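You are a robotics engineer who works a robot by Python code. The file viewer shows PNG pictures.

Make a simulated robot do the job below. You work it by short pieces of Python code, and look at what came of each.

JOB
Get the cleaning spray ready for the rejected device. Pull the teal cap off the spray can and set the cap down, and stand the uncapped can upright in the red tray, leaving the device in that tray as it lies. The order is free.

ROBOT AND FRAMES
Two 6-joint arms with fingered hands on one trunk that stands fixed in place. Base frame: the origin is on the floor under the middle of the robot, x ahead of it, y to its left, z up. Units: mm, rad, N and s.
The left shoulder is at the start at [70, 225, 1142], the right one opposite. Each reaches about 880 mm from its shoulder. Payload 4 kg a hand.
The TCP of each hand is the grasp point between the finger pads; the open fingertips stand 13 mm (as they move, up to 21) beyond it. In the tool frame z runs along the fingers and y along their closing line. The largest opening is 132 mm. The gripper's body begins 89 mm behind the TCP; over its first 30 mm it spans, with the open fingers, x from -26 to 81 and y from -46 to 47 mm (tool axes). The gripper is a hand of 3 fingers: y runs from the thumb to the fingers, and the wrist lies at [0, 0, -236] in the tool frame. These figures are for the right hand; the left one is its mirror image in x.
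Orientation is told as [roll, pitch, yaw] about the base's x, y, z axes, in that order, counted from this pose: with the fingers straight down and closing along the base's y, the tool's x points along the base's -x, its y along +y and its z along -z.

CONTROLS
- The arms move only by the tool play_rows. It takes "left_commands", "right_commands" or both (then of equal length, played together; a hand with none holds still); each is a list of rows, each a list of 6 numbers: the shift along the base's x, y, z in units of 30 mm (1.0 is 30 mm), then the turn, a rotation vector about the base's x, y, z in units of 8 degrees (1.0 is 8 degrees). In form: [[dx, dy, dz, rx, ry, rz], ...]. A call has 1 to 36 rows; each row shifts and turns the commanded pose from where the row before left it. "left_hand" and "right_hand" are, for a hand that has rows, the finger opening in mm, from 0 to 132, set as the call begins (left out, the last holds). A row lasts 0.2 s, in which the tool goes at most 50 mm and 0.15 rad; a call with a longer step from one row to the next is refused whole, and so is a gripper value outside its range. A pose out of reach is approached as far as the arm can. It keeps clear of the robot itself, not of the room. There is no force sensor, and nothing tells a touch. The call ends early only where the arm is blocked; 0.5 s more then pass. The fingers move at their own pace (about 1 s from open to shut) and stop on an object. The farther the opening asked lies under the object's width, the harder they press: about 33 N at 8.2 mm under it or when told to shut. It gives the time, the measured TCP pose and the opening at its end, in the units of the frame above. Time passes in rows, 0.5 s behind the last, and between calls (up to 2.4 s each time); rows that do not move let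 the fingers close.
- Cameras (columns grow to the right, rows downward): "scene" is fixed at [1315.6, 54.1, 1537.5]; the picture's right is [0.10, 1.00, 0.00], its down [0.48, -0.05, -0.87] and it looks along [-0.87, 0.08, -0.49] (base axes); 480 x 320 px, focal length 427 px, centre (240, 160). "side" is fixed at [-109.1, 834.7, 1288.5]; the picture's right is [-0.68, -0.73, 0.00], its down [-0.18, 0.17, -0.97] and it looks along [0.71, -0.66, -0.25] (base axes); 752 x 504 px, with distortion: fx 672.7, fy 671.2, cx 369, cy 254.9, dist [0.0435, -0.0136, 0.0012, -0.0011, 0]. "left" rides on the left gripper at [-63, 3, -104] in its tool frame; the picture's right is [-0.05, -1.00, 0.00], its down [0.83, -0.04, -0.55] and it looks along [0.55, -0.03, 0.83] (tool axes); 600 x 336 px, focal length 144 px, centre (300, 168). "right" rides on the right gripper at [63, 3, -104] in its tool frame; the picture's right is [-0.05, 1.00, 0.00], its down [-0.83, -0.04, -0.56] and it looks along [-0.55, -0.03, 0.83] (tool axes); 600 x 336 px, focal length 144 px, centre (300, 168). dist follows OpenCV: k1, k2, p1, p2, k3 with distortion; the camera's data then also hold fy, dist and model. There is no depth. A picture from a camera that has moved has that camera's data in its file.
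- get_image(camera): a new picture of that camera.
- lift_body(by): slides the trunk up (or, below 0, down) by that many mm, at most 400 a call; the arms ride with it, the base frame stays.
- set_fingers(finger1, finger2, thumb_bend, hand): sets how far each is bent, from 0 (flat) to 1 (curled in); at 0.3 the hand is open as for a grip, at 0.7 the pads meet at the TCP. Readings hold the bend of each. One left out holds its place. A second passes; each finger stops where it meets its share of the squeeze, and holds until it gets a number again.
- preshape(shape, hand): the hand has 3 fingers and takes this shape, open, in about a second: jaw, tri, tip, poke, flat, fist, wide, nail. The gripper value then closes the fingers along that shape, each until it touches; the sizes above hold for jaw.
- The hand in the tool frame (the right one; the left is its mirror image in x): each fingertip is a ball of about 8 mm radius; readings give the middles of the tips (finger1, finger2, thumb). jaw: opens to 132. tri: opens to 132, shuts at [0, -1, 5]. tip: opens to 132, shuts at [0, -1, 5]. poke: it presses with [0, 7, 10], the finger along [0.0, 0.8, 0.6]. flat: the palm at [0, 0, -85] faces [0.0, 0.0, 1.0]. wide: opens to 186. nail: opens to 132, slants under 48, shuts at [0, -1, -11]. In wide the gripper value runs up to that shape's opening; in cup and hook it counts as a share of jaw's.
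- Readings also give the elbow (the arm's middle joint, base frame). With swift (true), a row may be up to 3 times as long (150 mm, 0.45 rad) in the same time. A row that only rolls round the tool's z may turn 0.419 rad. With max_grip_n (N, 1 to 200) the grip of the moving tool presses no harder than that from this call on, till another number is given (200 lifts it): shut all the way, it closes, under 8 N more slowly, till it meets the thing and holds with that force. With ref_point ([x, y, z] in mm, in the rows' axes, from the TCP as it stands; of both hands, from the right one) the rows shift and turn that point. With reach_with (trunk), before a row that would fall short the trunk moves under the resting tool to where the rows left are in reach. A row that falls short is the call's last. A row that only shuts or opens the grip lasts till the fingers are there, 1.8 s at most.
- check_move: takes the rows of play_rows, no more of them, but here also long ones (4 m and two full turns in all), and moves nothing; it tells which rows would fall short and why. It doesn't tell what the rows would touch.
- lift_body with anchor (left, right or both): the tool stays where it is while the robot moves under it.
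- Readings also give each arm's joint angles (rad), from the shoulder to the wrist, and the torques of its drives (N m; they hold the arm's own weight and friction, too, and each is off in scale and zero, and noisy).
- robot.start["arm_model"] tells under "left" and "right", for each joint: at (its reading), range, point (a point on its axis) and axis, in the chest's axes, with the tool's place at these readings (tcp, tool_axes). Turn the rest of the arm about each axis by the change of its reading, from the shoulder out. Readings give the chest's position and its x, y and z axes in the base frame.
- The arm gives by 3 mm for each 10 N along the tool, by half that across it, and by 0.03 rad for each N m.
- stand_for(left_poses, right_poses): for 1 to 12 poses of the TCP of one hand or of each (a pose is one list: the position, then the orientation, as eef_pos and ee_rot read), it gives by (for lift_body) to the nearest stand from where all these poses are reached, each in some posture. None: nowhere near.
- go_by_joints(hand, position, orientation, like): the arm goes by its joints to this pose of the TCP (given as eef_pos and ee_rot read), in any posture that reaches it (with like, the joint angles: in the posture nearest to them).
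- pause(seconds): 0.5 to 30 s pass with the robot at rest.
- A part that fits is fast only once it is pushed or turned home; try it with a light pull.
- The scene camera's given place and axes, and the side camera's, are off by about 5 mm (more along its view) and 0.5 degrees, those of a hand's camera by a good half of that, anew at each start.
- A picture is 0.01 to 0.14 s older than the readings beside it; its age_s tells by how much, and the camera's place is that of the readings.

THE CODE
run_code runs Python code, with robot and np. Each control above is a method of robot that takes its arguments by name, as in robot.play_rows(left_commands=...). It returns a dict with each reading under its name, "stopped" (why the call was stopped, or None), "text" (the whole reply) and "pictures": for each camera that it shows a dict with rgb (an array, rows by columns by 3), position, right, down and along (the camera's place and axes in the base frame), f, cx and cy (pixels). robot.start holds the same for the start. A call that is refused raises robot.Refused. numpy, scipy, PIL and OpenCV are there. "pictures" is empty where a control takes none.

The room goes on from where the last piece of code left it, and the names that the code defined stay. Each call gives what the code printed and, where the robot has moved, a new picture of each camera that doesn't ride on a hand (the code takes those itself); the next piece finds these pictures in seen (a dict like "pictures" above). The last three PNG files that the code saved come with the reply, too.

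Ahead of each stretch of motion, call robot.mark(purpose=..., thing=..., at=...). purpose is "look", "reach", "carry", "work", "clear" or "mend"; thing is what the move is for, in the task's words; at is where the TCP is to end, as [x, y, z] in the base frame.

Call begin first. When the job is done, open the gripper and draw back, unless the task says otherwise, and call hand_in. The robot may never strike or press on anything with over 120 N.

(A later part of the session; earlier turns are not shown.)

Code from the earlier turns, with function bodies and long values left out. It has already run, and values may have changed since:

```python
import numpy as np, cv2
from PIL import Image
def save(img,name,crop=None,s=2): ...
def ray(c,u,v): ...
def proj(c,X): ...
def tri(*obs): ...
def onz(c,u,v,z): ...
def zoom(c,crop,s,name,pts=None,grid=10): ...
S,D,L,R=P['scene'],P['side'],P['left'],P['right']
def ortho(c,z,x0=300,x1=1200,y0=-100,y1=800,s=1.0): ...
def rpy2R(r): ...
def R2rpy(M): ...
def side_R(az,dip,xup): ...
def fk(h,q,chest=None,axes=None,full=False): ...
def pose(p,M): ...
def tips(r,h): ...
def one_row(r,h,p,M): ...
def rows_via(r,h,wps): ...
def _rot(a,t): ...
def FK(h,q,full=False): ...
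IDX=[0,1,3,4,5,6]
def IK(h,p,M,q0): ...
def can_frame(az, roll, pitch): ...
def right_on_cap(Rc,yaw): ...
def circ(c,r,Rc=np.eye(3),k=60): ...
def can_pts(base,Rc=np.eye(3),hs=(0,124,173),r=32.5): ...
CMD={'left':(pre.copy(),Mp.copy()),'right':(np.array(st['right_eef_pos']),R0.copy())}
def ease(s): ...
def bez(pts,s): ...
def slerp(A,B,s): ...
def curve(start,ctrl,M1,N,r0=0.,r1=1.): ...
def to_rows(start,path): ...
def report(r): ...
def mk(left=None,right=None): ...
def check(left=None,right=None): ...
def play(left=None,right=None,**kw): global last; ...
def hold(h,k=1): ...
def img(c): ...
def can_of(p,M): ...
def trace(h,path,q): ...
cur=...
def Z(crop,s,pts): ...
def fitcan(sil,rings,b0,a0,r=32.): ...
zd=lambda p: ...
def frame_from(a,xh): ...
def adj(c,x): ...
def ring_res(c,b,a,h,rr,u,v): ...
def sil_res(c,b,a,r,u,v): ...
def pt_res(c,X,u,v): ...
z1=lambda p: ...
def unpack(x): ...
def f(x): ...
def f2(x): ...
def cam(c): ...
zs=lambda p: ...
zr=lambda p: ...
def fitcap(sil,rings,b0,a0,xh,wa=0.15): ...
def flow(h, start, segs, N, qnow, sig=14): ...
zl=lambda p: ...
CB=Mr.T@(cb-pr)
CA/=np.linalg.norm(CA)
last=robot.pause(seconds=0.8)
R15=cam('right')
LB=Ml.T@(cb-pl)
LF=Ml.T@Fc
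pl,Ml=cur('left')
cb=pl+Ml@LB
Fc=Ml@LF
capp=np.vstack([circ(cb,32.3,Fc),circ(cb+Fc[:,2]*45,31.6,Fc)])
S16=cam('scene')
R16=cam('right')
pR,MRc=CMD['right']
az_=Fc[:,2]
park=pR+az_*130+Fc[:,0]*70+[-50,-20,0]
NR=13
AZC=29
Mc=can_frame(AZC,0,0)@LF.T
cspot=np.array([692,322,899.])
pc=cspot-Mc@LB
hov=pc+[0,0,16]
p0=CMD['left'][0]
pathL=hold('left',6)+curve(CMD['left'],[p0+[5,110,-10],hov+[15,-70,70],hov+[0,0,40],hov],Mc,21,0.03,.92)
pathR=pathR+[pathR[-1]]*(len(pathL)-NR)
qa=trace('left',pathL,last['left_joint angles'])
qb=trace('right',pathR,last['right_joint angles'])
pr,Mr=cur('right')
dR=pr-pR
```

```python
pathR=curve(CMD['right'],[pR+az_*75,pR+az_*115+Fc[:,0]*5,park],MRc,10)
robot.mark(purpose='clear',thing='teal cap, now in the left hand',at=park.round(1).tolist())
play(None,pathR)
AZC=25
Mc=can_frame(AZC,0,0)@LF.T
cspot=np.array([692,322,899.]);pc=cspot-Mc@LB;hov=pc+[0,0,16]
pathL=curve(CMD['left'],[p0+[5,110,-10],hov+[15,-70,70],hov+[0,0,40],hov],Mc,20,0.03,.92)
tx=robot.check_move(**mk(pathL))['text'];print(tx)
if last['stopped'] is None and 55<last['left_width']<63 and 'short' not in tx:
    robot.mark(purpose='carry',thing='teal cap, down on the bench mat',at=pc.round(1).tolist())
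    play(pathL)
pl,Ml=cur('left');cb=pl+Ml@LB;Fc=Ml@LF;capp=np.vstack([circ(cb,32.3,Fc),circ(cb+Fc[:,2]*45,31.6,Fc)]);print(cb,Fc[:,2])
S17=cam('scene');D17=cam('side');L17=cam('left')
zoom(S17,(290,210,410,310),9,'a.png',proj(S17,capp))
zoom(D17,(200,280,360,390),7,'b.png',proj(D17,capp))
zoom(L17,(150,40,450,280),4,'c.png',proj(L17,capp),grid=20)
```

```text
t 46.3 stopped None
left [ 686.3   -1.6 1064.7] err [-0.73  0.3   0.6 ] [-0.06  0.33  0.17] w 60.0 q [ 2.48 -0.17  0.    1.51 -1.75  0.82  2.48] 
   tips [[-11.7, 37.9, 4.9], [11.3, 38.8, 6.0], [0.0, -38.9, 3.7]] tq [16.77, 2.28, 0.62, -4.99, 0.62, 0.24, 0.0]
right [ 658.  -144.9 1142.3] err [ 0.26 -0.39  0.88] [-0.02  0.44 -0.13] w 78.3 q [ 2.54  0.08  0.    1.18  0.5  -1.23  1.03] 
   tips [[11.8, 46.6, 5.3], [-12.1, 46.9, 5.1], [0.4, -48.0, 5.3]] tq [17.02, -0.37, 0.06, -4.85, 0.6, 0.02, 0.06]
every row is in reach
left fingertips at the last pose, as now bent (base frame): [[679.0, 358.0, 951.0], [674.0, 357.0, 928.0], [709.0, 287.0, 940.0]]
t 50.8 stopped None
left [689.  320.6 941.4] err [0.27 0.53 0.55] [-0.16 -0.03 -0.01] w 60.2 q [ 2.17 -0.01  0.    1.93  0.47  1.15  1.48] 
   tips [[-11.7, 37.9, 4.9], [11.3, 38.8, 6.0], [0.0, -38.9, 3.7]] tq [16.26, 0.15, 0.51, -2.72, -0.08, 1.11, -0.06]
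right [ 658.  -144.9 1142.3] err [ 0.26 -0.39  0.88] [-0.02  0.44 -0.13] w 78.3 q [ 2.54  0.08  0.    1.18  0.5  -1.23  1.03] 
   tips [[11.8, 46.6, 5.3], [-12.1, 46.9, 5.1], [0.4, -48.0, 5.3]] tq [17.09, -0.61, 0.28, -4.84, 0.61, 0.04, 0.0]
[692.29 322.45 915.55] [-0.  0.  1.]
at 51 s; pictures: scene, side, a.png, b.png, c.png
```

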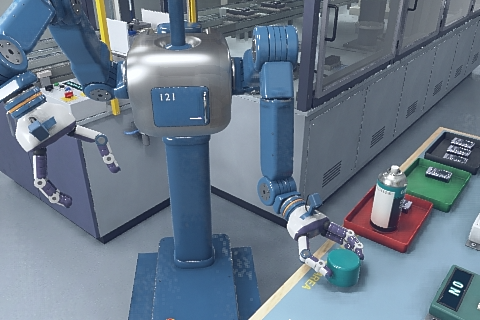

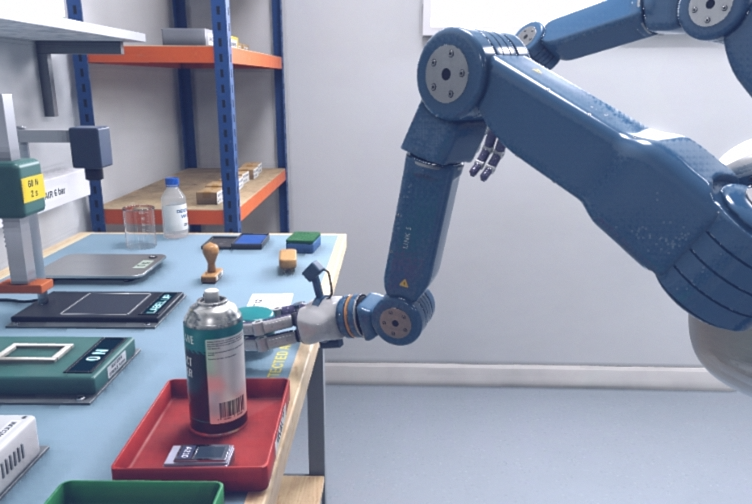

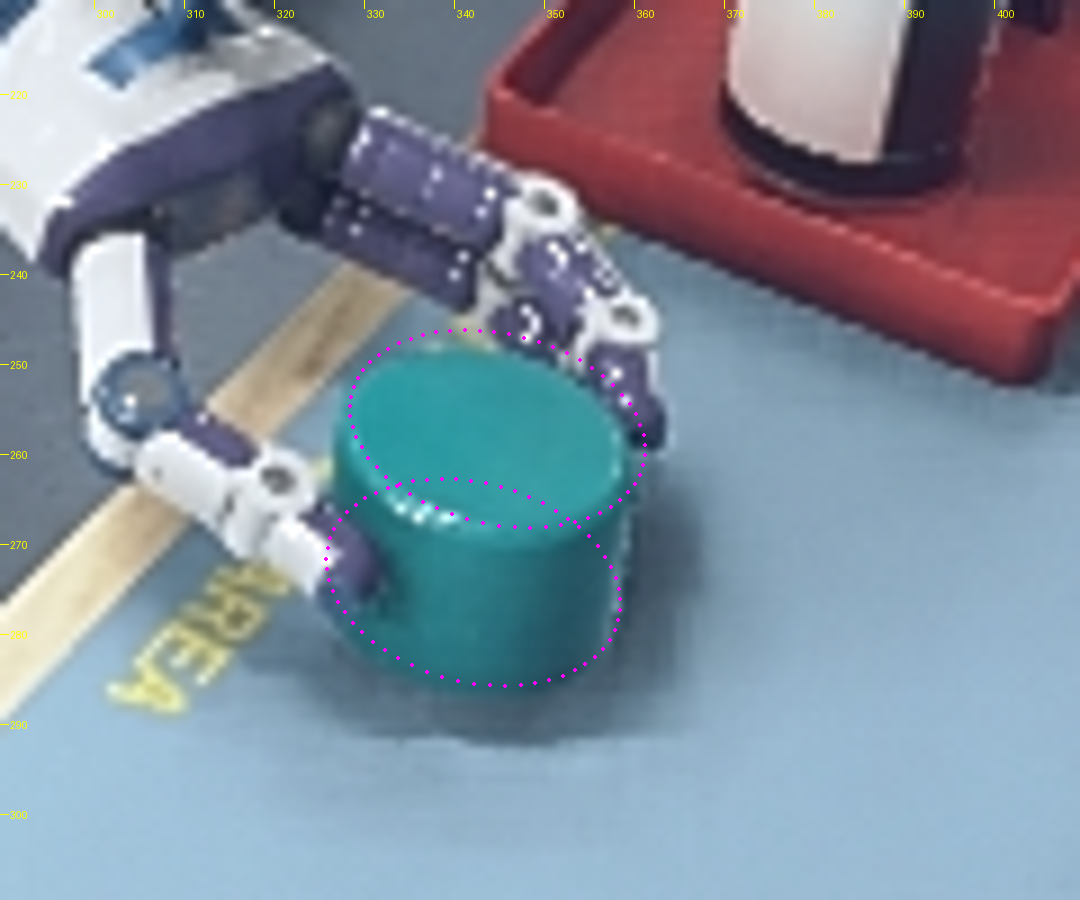

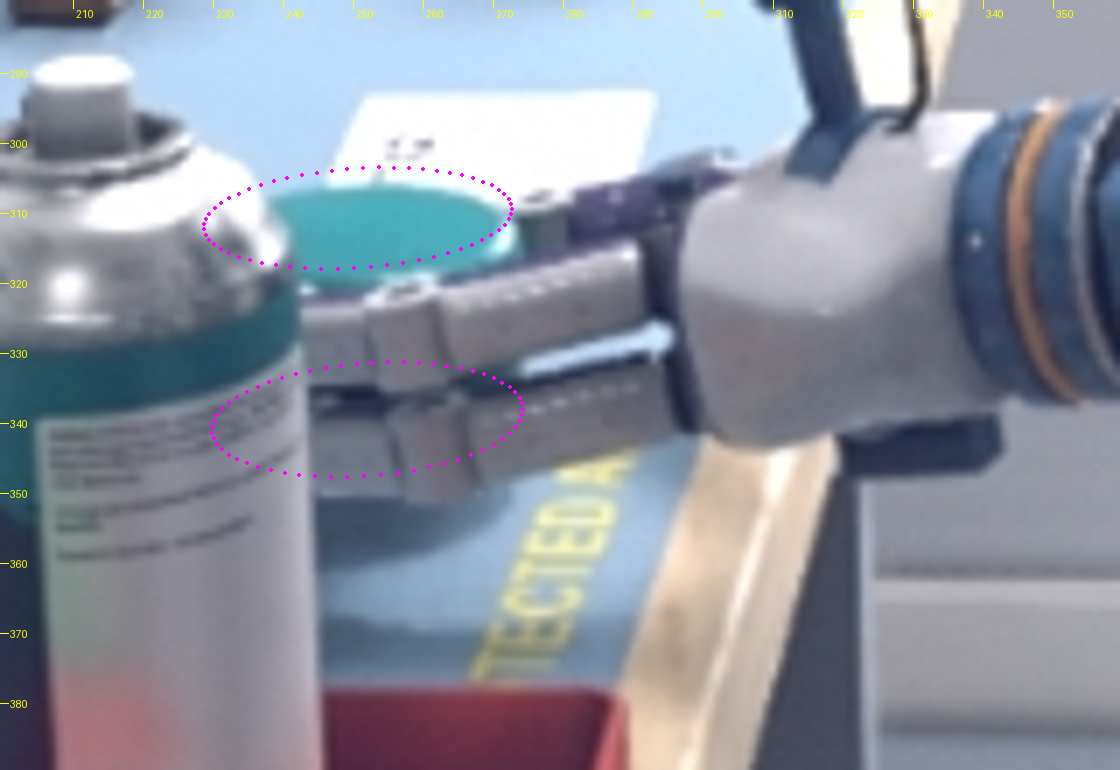

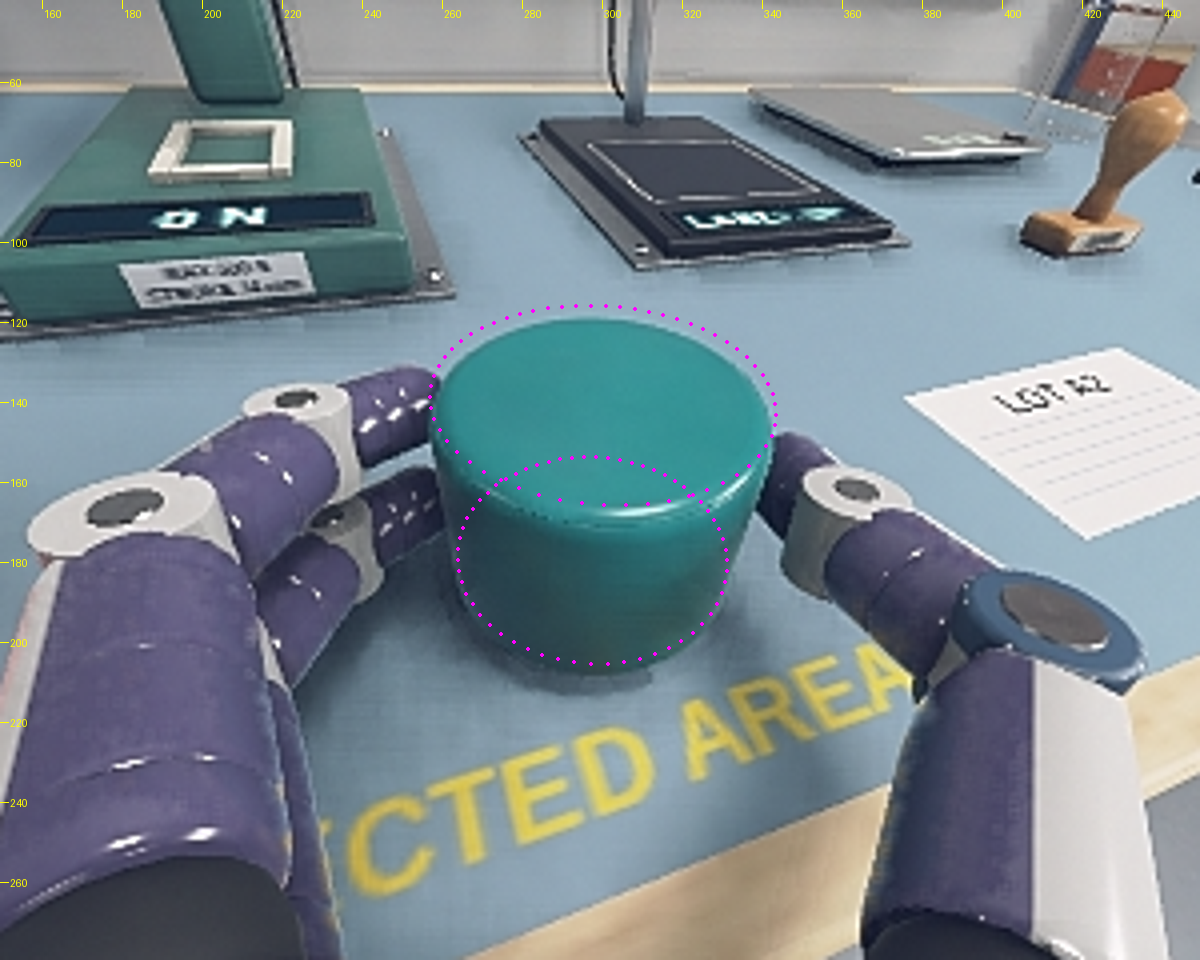

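```python
p,M=CMD['left']
play([(p-[0,0,d],M) for d in (4,9.5,13,15.3)])
pl,Ml=cur('left');cb=pl+Ml@LB;Fc=Ml@LF;capp=np.vstack([circ(cb,32.3,Fc),circ(cb+Fc[:,2]*45,31.6,Fc)]);print(cb,Fc[:,2])
S18=cam('scene');D18=cam('side');L18=cam('left')
zoom(S18,(290,210,410,310),9,'a.png')
zoom(D18,(200,280,360,390),7,'b.png',proj(D18,capp))
zoom(L18,(150,40,450,280),4,'c.png',proj(L18,capp),grid=20)
```

```text
t 51.8 stopped None
left [688.3 321.1 927. ] err [-0.43  1.03  1.45] [-0.09 -0.13 -0.07] w 60.2 q [ 2.13 -0.01  0.    1.9   0.46  1.17  1.49] 
   tips [[-11.7, 37.9, 4.9], [11.3, 38.8, 6.0], [0.0, -38.9, 3.7]] tq [15.06, -0.04, 0.56, -1.74, 0.18, 0.39, 0.02]
right [ 657.8 -145.  1142.4] err [ 0.06 -0.49  0.98] [-0.04  0.32 -0.15] w 78.3 q [ 2.54  0.08  0.    1.18  0.5  -1.23  1.03] 
   tips [[11.8, 46.6, 5.3], [-12.1, 46.9, 5.1], [0.4, -48.0, 5.3]] tq [16.99, -0.87, 0.47, -4.32, 0.61, 0.06, 0.07]
[691.63 322.98 901.16] [-0.  0.  1.]
at 52 s; pictures: scene, side, a.png, b.png, c.png
```

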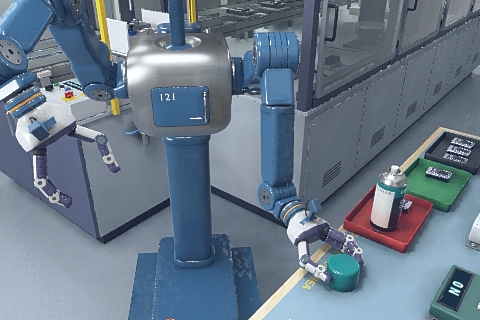

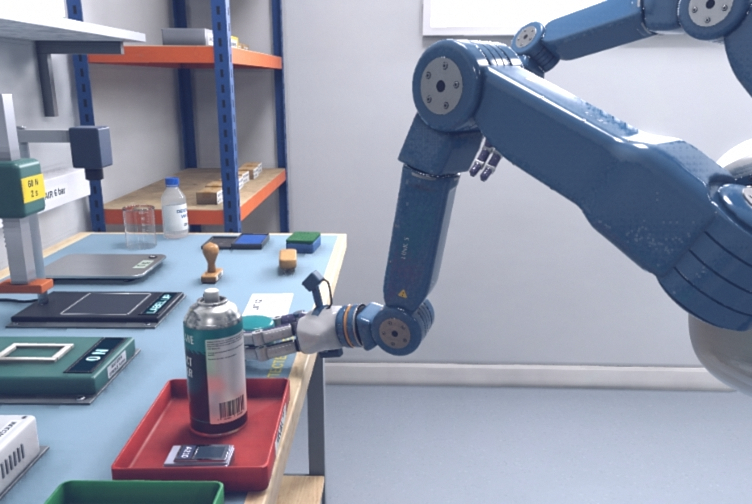

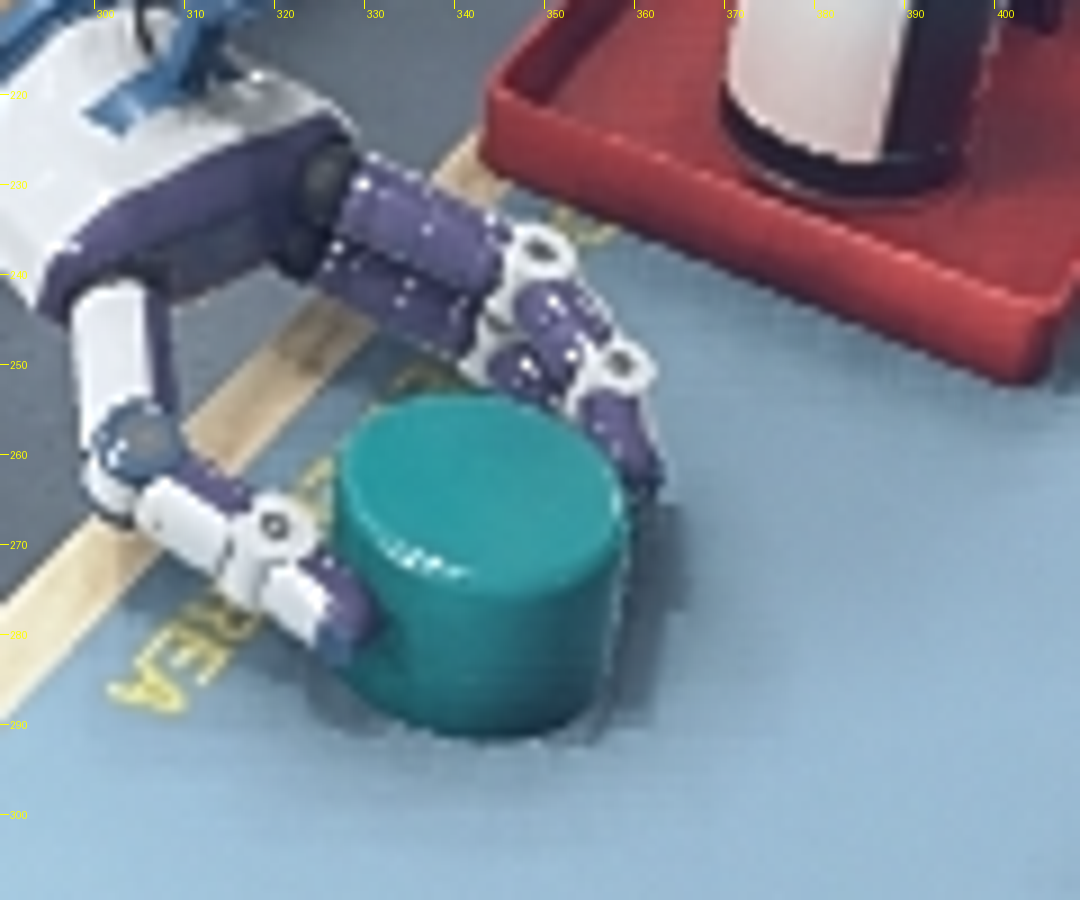

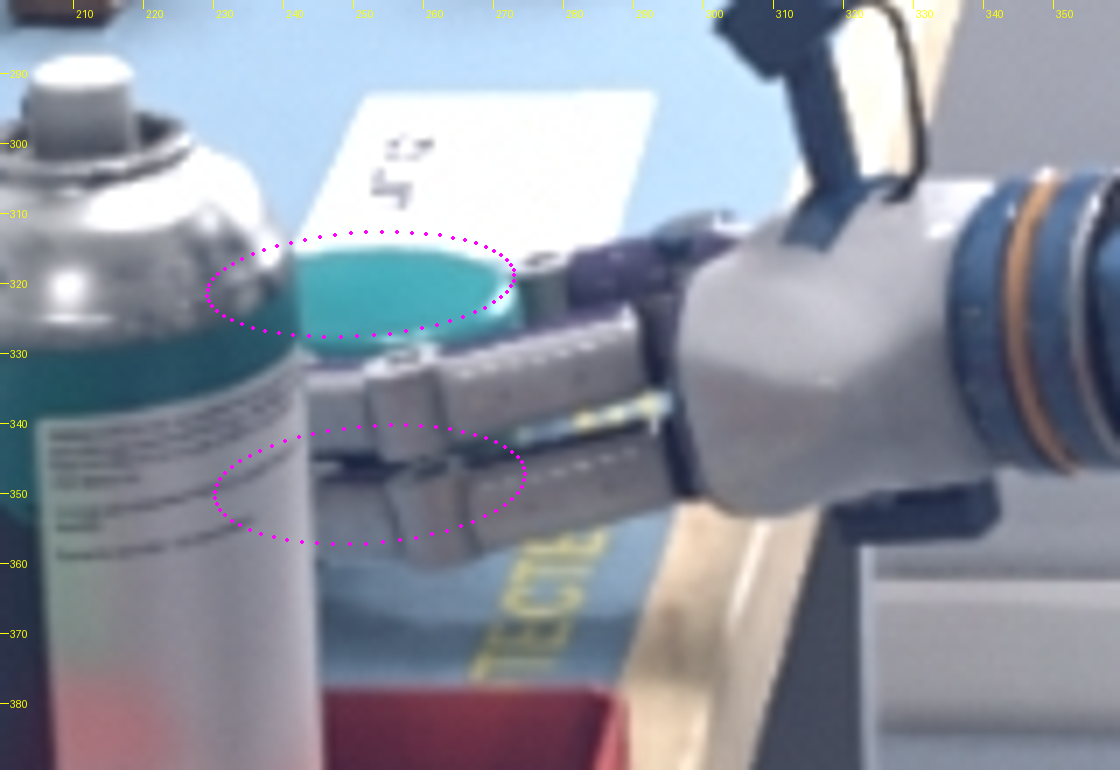

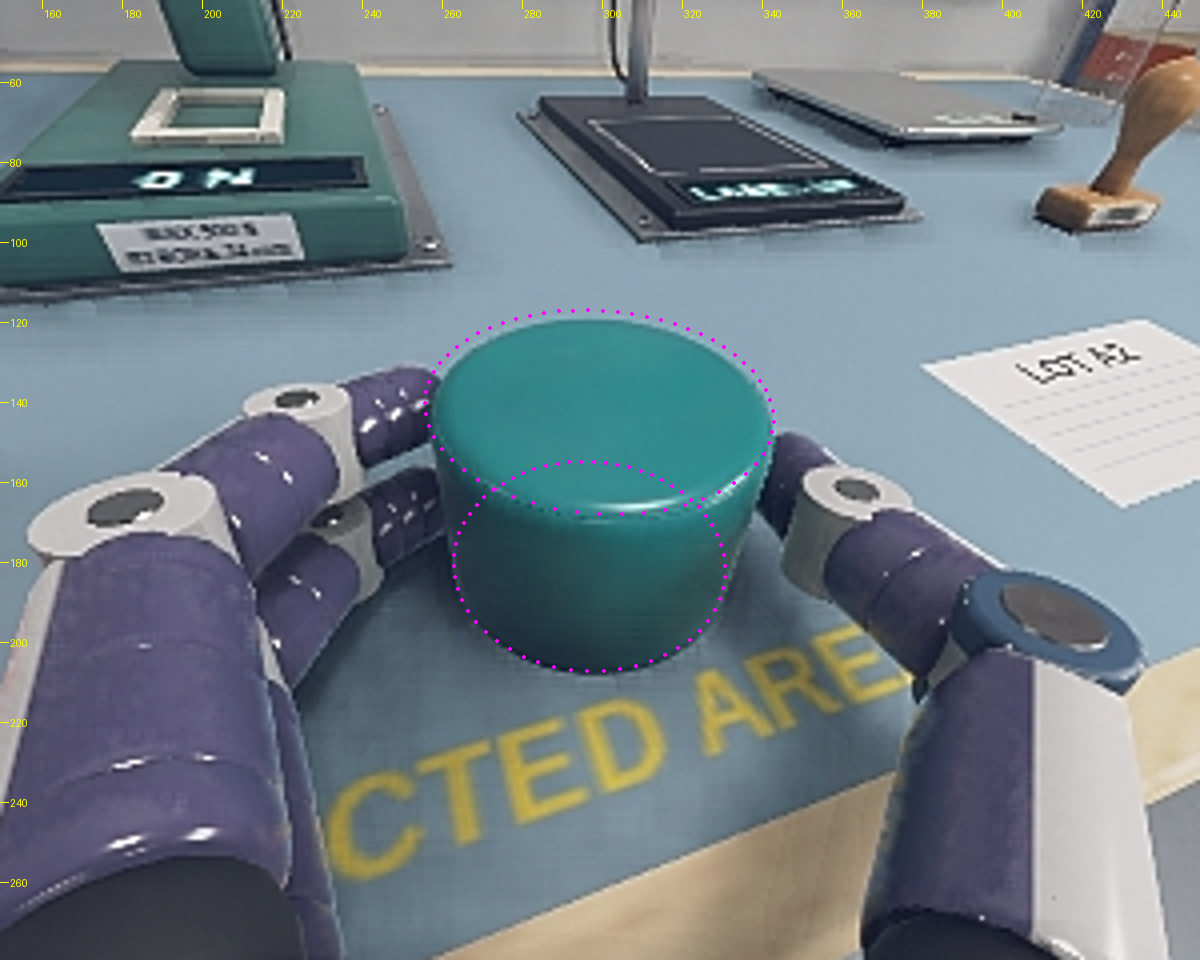

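```python
p,M=CMD['left'];end=np.array([645,295,1075.])
pathL=curve(CMD['left'],[p+[-10,-4.5,60],end],M,9)
tx=robot.check_move(**mk(pathL))['text'];print(tx)
robot.mark(purpose='clear',thing='teal cap',at=end.tolist())
play(hold('left',1),left_hand=110)
if 'short' not in tx and last['left_width']>95:
    play(pathL)
S19=cam('scene');D19=cam('side');L19=cam('left')
Image.fromarray(np.hstack([S['rgb'][120:320,300:480],S19['rgb'][120:320,300:480]])).resize((1440,800),Image.BICUBIC).save('a.png')
Image.fromarray(np.hstack([D['rgb'][200:504,0:360],D19['rgb'][200:504,0:360]])).resize((1440,608),Image.BICUBIC).save('b.png')
save(L19['rgb'],'c.png',None,2)
```

```text
every row is in reach
left fingertips at the last pose, as now bent (base frame): [[635.0, 333.0, 1085.0], [630.0, 331.0, 1062.0], [665.0, 261.0, 1074.0]]
t 53.1 stopped None
left [687.8 320.5 925.4] err [-0.93  0.43 -0.15] [-0.16 -0.03 -0.18] w 107.9 q [ 2.13 -0.01  0.    1.9   0.46  1.17  1.49] 
   tips [[-11.7, 63.3, 5.3], [12.1, 61.7, 4.5], [-0.1, -63.7, 4.3]] tq [17.0, -0.35, 0.49, -2.39, 0.06, 0.98, -0.02]
right [ 658.  -144.8 1142.2] err [ 0.26 -0.29  0.78] [-0.14  0.47 -0.16] w 78.3 q [ 2.54  0.08  0.    1.18  0.5  -1.23  1.03] 
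   tips [[11.8, 46.6, 5.3], [-12.1, 46.9, 5.1], [0.4, -48.0, 5.3]] tq [17.17, -0.92, 0.16, -4.87, 0.62, 0.05, 0.08]
t 55.5 stopped None
left [ 644.6  296.  1073.7] err [-0.4  1.  -1.3] [-0.09 -0.06 -0.13] w 107.9 q [ 2.63 -0.16  0.    2.2   0.59  0.94  1.47] 
   tips [[-11.7, 63.3, 5.3], [11.4, 63.3, 5.3], [-0.1, -63.7, 4.3]] tq [12.49, 1.64, 0.62, -3.38, 0.06, 1.1, -0.02]
right [ 658.1 -144.8 1142.1] err [ 0.36 -0.29  0.68] [-0.14  0.47 -0.16] w 78.3 q [ 2.54  0.08  0.    1.18  0.5  -1.23  1.03] 
   tips [[11.8, 46.6, 5.3], [-12.1, 46.9, 5.1], [0.4, -48.0, 5.3]] tq [17.53, -0.44, 0.21, -4.55, 0.6, 0.06, 0.03]
at 55 s; pictures: scene, side, a.png, b.png, c.png
```

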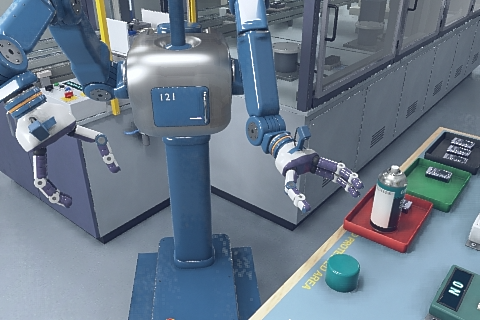

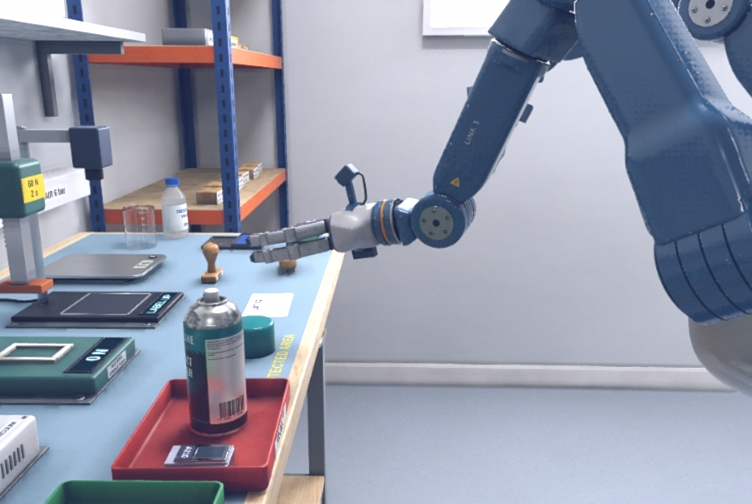

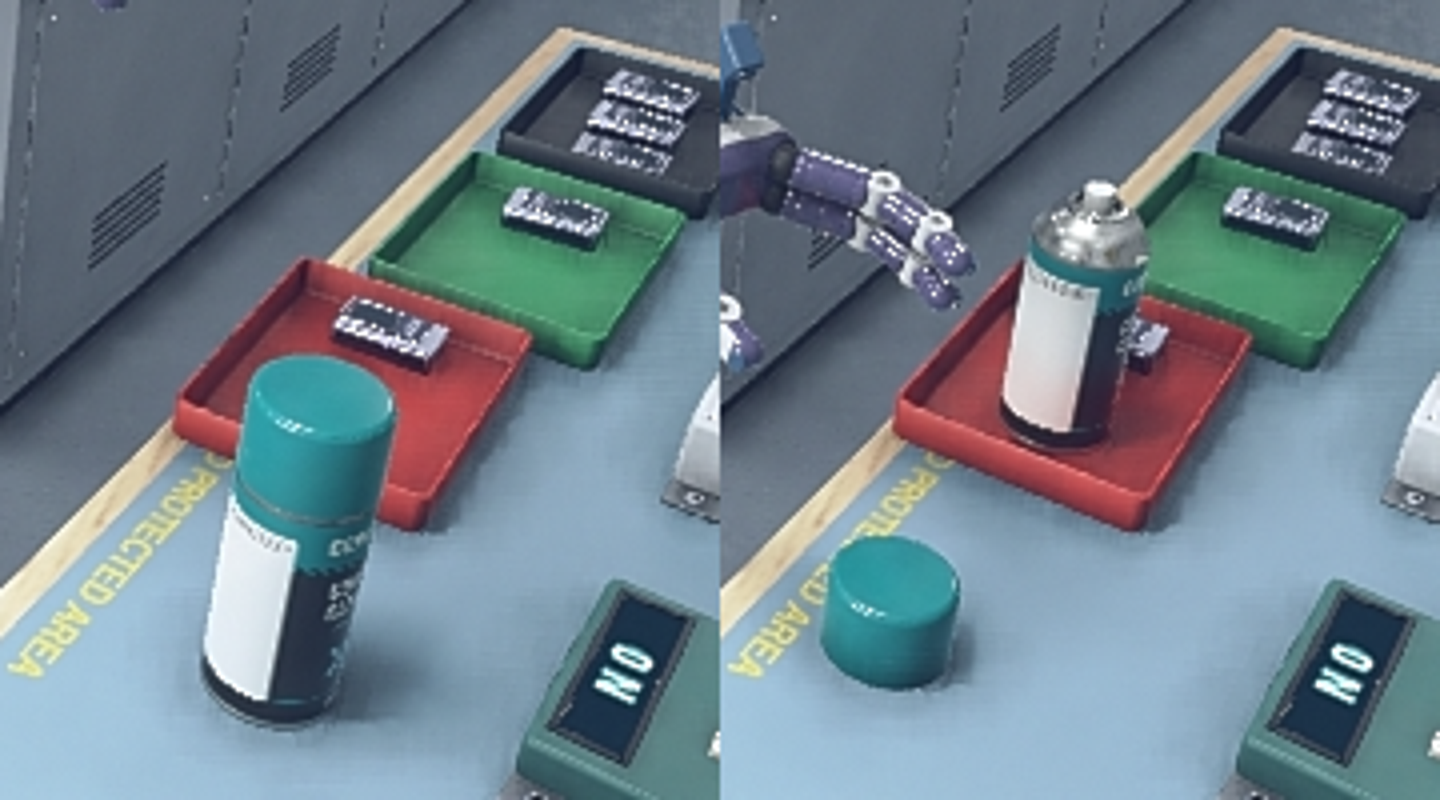

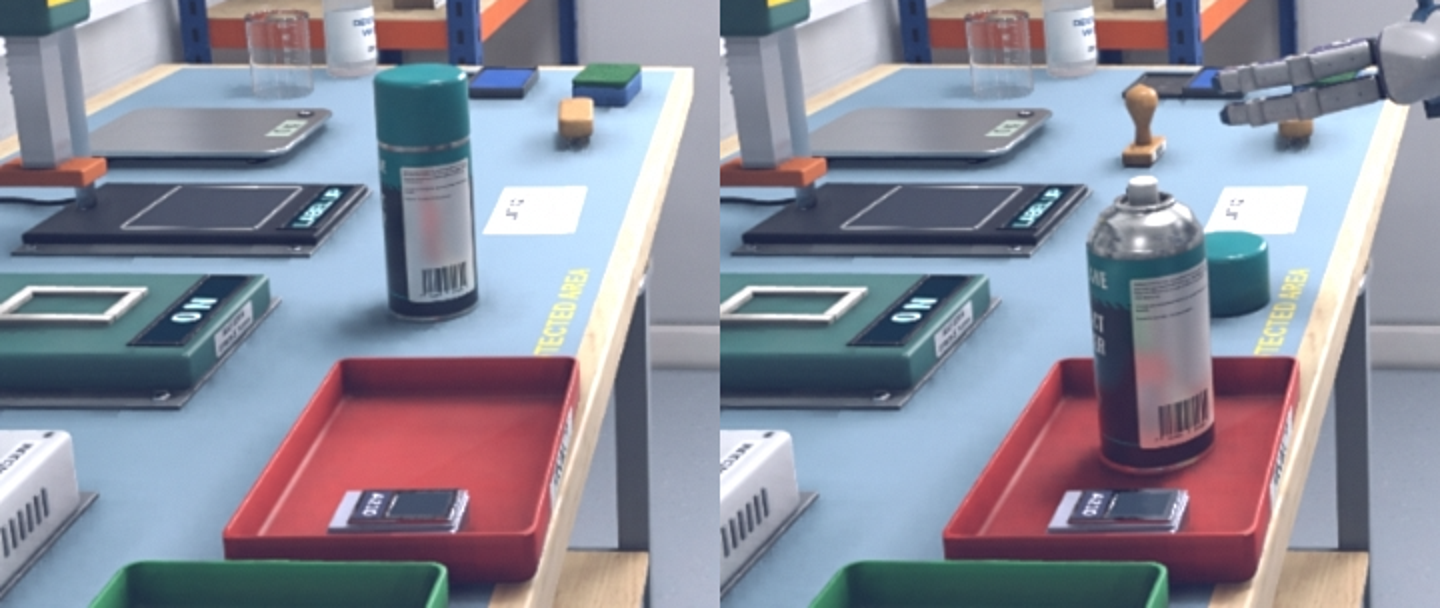

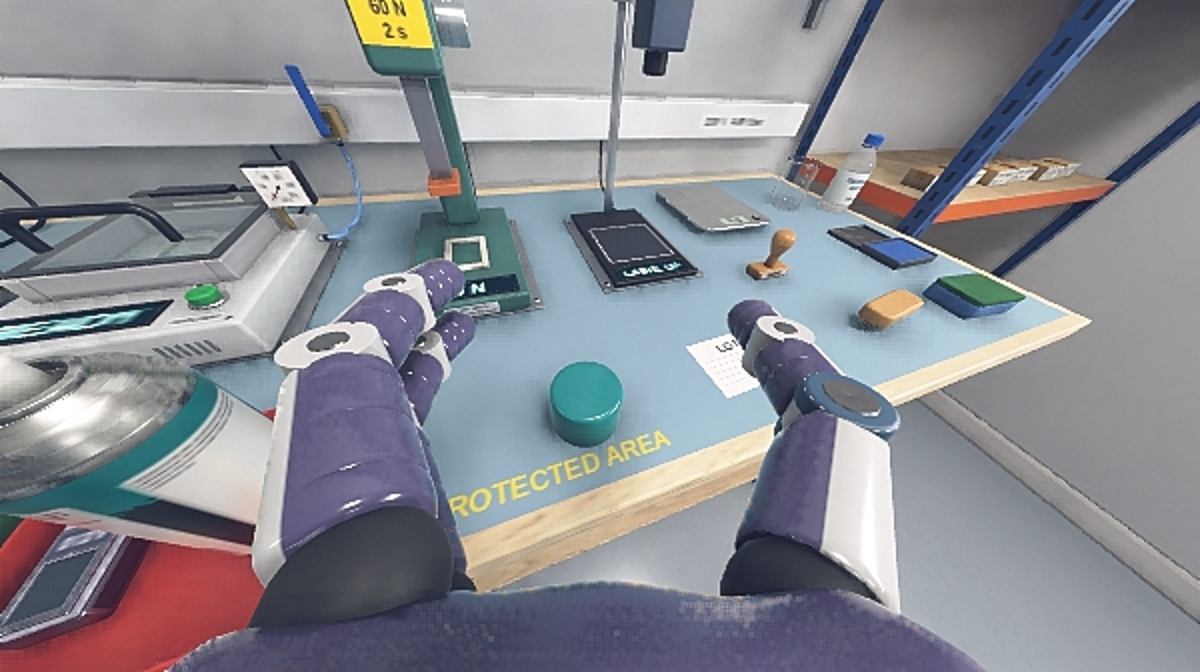

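Request:
hand_in()

```text
Handed in.
```

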